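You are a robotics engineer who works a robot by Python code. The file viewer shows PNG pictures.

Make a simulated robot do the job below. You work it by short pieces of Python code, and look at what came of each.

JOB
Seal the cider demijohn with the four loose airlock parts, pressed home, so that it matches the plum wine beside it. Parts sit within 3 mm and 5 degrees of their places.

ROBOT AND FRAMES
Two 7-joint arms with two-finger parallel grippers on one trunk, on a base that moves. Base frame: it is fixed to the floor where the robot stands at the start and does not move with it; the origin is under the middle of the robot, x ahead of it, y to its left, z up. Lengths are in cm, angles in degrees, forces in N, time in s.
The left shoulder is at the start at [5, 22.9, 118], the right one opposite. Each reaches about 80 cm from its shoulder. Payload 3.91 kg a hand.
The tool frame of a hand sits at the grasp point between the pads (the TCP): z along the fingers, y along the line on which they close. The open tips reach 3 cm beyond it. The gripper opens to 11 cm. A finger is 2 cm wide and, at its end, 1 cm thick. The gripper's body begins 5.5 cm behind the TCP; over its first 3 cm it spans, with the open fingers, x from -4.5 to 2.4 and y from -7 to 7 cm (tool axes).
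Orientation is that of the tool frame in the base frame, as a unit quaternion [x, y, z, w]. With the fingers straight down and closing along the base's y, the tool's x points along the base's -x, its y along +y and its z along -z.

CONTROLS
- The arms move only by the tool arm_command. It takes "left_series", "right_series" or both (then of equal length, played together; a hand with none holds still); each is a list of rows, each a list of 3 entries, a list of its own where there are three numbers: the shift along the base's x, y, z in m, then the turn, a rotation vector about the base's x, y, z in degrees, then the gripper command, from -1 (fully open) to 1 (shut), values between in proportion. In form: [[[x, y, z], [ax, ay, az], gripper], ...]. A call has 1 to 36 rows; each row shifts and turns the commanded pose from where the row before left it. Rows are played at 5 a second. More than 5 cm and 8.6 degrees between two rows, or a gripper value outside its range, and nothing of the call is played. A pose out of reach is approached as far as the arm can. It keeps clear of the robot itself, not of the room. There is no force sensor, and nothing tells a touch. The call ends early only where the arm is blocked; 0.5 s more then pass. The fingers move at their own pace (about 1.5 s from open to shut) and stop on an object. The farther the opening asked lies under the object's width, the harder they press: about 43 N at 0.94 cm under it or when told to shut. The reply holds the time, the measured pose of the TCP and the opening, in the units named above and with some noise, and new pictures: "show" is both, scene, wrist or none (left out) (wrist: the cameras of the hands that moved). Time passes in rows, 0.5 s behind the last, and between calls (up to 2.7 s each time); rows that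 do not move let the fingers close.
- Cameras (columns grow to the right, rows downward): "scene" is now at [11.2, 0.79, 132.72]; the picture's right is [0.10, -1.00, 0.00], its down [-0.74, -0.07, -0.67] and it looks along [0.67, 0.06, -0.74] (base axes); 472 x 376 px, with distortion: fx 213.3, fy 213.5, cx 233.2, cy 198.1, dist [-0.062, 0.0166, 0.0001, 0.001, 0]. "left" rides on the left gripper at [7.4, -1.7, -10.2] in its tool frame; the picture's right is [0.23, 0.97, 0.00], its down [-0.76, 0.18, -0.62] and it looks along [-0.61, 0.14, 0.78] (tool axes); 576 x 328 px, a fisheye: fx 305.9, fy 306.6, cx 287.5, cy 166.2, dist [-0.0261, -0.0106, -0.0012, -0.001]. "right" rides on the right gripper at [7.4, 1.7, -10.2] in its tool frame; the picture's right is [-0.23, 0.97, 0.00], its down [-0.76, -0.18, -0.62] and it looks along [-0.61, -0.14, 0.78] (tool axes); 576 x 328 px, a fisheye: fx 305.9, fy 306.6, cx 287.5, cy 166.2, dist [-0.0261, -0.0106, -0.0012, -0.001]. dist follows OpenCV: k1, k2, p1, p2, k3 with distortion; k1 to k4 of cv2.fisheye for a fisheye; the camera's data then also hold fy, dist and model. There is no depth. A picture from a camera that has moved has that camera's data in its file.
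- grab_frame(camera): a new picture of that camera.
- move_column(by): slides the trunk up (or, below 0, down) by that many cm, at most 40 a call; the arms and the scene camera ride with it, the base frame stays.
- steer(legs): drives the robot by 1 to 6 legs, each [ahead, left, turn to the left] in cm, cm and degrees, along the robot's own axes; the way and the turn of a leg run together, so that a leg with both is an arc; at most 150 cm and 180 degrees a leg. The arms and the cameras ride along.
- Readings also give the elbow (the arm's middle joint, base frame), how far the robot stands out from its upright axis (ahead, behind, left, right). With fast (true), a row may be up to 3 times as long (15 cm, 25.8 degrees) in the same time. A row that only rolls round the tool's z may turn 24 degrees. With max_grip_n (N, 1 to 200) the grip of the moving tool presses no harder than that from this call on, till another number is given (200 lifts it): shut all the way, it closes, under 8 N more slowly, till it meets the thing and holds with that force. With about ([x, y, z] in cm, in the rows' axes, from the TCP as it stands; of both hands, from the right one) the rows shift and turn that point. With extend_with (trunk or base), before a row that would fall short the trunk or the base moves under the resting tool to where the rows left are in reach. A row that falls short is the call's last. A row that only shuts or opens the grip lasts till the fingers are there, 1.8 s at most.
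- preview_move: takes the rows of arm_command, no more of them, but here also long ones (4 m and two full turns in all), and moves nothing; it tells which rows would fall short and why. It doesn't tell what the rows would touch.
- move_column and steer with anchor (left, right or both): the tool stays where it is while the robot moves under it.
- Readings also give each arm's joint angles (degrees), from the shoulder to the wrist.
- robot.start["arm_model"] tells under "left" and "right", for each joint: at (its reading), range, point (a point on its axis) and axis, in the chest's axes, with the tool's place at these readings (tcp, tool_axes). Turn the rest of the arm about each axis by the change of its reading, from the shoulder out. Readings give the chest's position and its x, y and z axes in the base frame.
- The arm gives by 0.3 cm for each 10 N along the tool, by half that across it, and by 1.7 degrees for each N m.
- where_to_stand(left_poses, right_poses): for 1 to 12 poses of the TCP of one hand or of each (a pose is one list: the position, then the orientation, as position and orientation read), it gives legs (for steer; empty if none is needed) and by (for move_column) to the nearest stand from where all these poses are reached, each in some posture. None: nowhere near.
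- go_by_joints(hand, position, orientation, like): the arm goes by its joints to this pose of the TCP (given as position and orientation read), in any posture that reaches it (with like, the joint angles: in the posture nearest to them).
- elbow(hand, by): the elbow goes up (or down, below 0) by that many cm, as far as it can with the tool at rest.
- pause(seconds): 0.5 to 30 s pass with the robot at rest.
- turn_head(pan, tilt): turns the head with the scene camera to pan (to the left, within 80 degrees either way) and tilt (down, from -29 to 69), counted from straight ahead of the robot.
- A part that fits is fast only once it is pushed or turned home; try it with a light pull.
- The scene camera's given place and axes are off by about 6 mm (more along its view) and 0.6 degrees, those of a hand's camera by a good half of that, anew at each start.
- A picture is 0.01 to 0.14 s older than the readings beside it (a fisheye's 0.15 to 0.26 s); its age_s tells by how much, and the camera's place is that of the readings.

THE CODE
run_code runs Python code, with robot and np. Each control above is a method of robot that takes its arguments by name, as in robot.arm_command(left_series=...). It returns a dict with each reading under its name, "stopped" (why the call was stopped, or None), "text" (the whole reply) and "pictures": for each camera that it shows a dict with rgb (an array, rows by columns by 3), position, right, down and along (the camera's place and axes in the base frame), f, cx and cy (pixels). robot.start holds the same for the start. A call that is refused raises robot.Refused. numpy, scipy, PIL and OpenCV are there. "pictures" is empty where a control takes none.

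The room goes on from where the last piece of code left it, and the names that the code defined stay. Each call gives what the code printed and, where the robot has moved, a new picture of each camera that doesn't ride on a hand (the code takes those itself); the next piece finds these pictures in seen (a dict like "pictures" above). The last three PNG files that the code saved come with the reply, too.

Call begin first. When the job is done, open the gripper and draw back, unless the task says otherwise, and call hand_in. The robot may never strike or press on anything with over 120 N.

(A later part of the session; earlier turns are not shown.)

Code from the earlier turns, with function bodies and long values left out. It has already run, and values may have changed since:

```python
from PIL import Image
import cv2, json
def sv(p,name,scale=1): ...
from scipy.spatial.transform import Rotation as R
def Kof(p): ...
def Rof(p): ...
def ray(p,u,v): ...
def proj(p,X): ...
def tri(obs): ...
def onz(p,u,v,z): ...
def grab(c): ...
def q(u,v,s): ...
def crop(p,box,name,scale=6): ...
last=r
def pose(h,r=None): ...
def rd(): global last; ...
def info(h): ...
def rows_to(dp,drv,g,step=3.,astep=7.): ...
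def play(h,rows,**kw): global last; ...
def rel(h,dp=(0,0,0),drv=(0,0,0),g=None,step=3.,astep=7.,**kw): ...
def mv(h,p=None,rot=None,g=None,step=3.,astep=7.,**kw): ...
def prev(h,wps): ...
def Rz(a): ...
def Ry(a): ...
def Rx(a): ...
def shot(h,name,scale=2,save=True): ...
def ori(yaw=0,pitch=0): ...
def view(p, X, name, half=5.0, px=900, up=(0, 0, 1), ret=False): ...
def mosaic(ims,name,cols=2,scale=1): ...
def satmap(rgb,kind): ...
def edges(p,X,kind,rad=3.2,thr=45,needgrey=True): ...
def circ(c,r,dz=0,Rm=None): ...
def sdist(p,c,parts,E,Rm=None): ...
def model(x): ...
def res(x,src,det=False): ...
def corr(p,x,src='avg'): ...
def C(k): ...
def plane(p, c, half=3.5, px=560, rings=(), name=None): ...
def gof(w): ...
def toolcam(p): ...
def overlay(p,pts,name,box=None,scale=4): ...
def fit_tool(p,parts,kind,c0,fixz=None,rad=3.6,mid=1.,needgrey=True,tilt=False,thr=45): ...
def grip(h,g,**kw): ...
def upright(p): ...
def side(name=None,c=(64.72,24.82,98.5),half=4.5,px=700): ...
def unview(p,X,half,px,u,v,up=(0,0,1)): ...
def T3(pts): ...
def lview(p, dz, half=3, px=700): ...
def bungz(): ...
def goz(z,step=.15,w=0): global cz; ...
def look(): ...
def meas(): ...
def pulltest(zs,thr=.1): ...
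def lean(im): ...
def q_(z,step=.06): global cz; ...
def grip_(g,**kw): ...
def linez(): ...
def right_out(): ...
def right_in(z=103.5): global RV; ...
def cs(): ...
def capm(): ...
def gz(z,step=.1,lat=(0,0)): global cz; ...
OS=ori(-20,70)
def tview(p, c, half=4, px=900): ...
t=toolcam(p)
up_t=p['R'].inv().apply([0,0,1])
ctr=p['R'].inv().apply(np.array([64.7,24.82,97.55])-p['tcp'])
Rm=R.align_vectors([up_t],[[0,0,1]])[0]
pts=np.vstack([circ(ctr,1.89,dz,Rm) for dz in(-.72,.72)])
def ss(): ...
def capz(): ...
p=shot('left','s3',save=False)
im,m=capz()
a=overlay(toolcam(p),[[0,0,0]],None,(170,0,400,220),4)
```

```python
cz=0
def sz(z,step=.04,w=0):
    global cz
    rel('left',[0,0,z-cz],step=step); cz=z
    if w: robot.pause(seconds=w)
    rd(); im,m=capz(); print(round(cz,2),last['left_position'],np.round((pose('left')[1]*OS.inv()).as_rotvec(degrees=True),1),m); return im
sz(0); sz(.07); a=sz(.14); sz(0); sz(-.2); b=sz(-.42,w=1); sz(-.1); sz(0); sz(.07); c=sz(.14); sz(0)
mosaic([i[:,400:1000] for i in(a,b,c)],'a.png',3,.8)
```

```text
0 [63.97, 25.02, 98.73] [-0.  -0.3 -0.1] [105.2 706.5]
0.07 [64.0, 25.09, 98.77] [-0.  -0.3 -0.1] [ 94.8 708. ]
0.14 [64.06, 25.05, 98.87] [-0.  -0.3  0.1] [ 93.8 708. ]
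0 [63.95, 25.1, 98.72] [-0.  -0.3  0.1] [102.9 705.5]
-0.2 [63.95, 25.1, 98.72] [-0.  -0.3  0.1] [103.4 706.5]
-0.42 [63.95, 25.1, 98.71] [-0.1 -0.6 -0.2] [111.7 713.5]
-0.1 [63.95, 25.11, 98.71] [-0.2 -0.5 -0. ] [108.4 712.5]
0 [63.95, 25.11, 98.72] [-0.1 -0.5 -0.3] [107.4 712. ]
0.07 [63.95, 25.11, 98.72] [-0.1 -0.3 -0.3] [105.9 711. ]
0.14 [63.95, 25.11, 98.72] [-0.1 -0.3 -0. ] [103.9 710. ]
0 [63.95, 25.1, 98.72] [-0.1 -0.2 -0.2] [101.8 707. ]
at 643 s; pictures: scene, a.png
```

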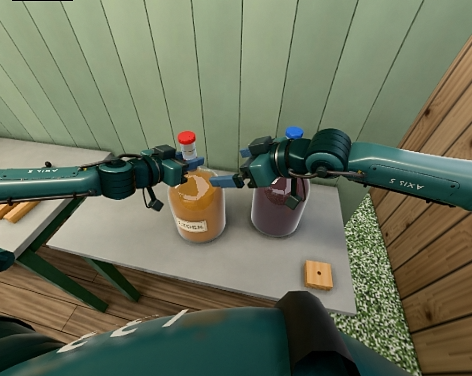

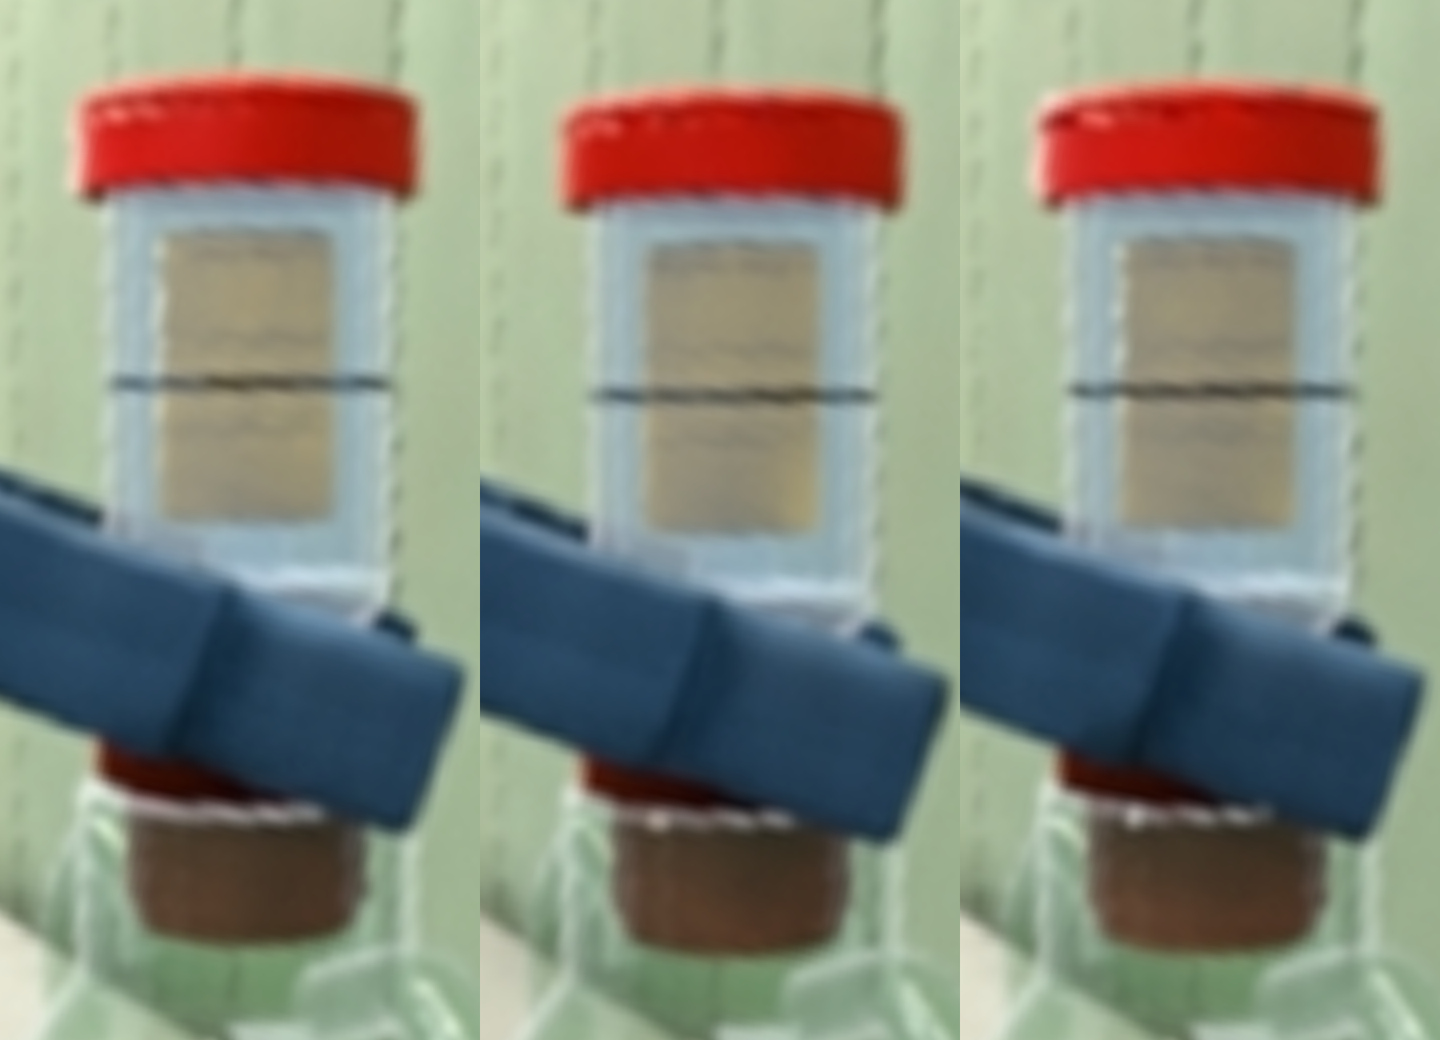

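```python
sz(.1); sz(.18); sz(0); sz(-.45,.06,w=1); sz(-.1,.06); sz(.05); sz(.15); sz(-.03)
grip('left',gof(6.5)); print(capz()[1])
rel('left',[0,0,0.6],step=.3); mv('left',[56.5,27.8,100],OS,step=1); rd(); info('left'); print(capz()[1])
mv('left',[56,27.9,103],ori(-20,63),step=1.5,g=-1); rd(); rd(); p=shot('left','z1',save=False); info('left')
mosaic([view(C(p),[64.7,24.82,100.2],None,6.5,900,ret=True),view(C('m2'),[74.1,0,100.2],None,6.5,900,ret=True)],'a.png',2)
Image.fromarray(side(c=(64.72,24.82,100),half=6.5,px=900)).save('b.png')
```

```text
0.1 [63.95, 25.1, 98.72] [-0.  -0.2 -0.1] [102.8 710. ]
0.18 [63.95, 25.1, 98.72] [-0.  -0.2 -0.1] [101.9 709. ]
0 [63.95, 25.1, 98.72] [-0.  -0.2 -0.1] [102.7 708. ]
-0.45 [63.94, 25.1, 98.71] [-0.1 -0.7  0.1] [109.4 714.5]
-0.1 [63.95, 25.1, 98.71] [-0.2 -0.6 -0.2] [105.5 708.5]
0.05 [63.95, 25.1, 98.72] [-0.2 -0.5 -0. ] [103.3 709. ]
0.15 [63.95, 25.1, 98.72] [-0.2 -0.4 -0.1] [102.1 707. ]
-0.03 [63.95, 25.1, 98.72] [-0.1 -0.3 -0.2] [102.6 709.5]
left [63.99 25.07 98.64] rv [-11.9 -69.5 -17.3] open 6.47 J [64.7, 73.8, -88.9, 122.1, -6.0, -29.8, 86.7] stop None
[106.4 708. ]
left [ 56.65  27.86 100.16] rv [-12.1 -69.3 -17.7] open 6.47 J [59.7, 89.4, -87.7, 135.0, -14.5, -27.2, 93.3] stop None
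[105.3 710. ]
left [ 56.02  27.91 103.04] rv [-11.1 -62.4 -17.9] open 10.97 J [64.2, 92.0, -81.3, 138.3, 21.8, -29.6, 65.4] stop None
at 664 s; pictures: scene, a.png, b.png
```

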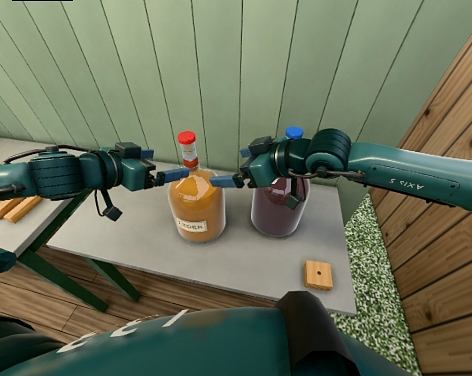

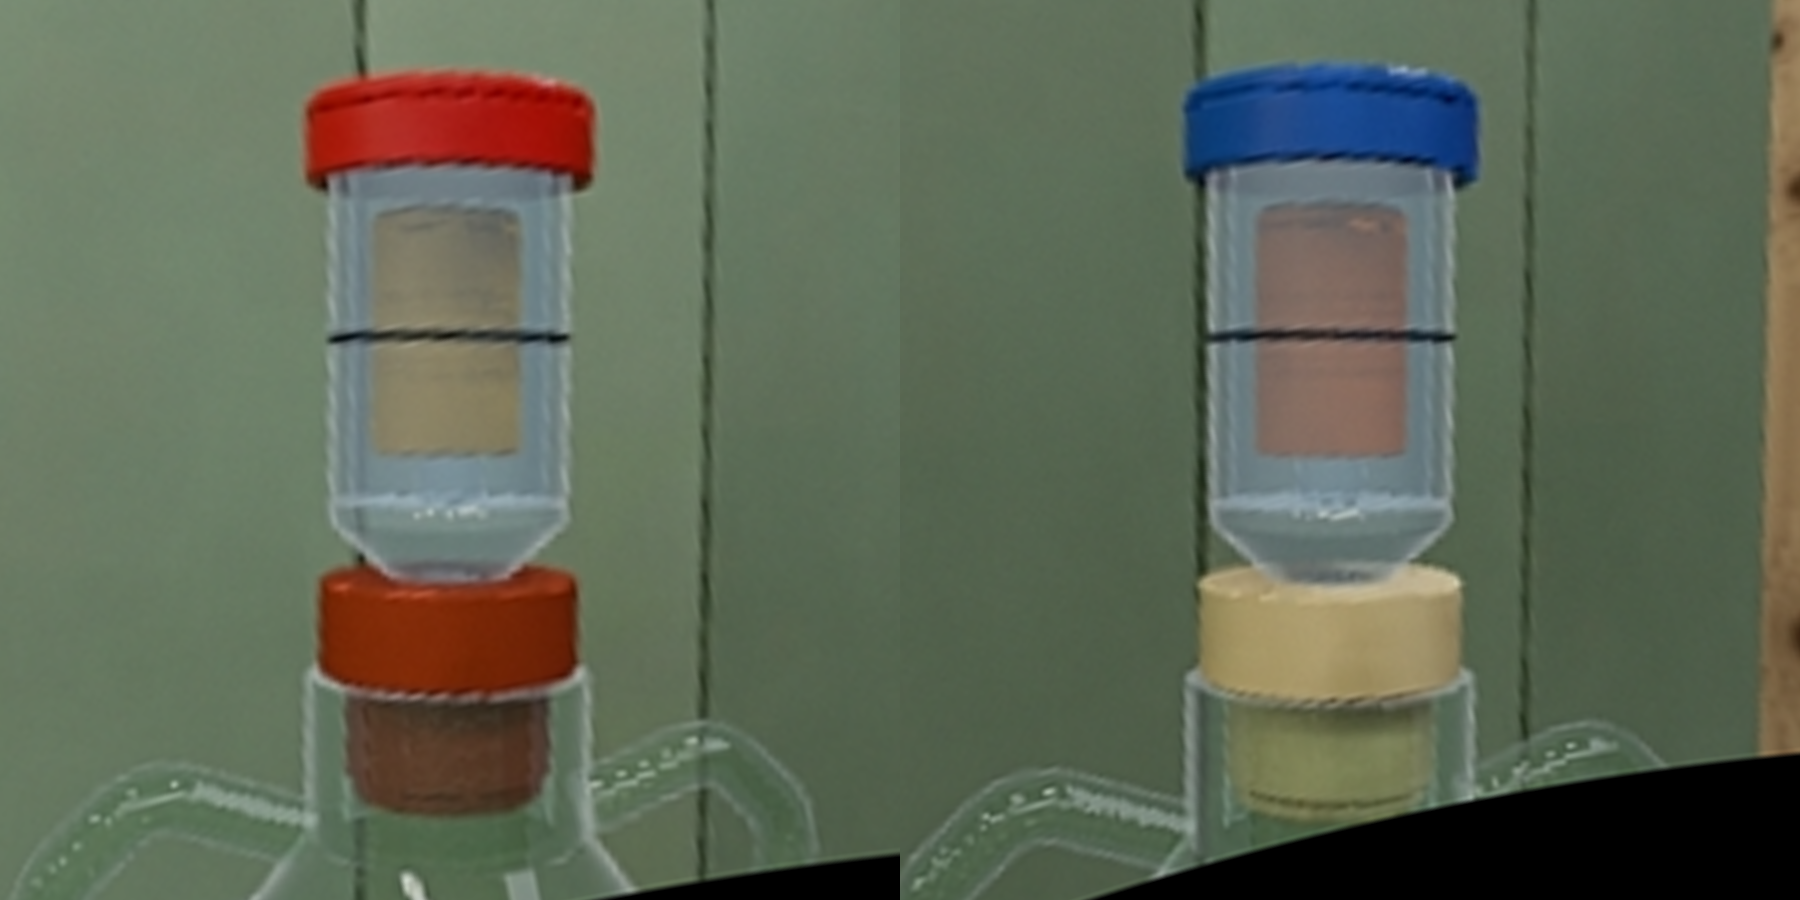

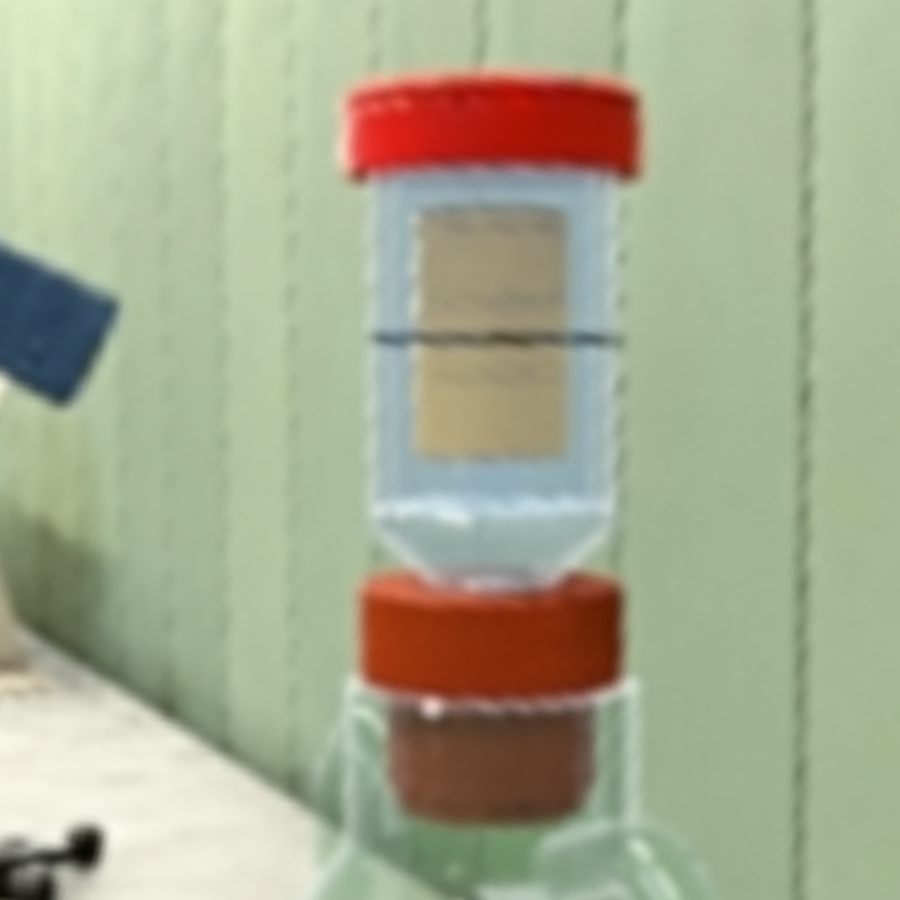

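```python
right_out()
mv('left',[54,33,108],ori(-20,45),step=2); mv('left',[48,38,110],ori(-10,10),step=2); rd(); info('left')
robot.pause(seconds=2); r=robot.turn_head(pan=10,tilt=45); ps=grab('scene'); crop(ps,(110,90,370,320),'a.png',4)
```

```text
right [ 44.93 -42.35 107.66] rv [0. 0. 0.] open 11.02 J [109.5, 93.0, -92.0, 119.5, -82.0, 105.7, -152.2] stop None
left [ 48.    38.07 110.11] rv [ -1.  -10.   -9.9] open 10.97 J [74.7, 88.3, -52.7, 122.9, 97.6, -99.4, 25.3] stop None
at 676 s; pictures: scene, a.png
```

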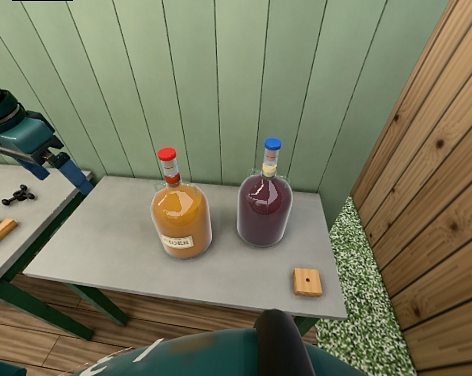

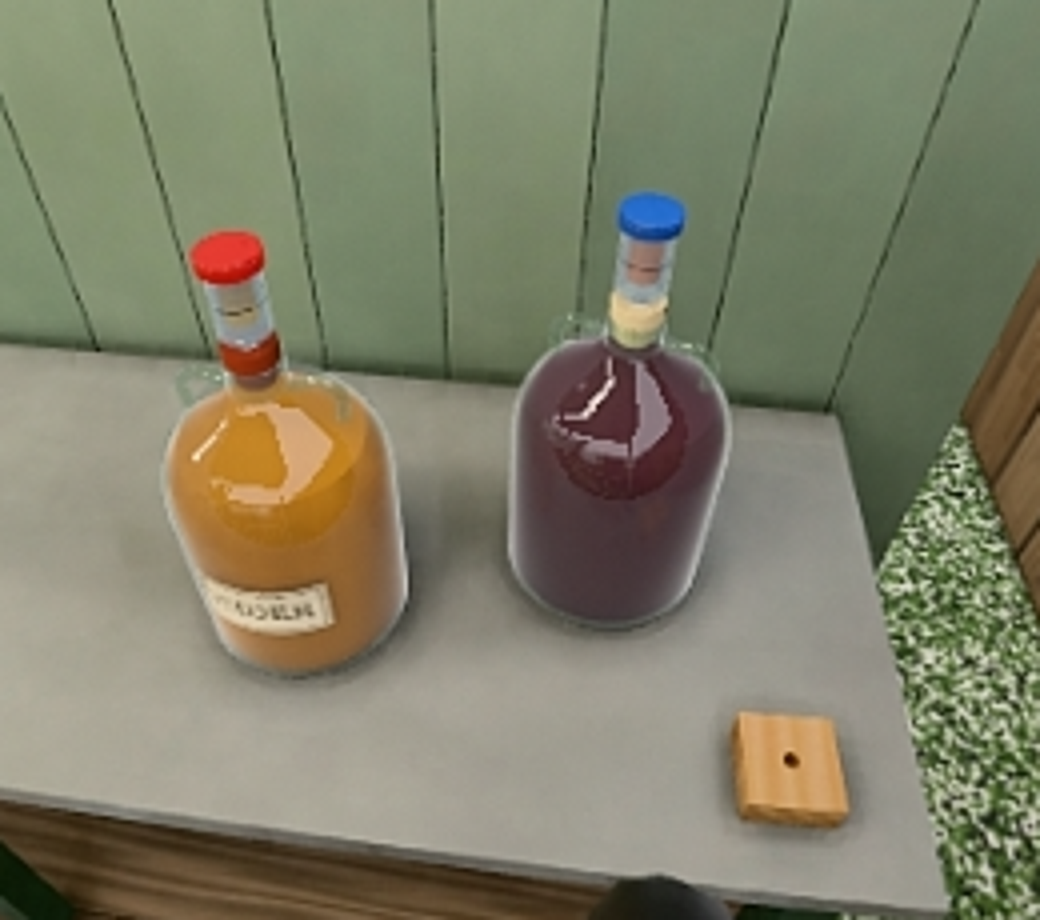

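Request:
hand_in()

```text
Handed in.
```

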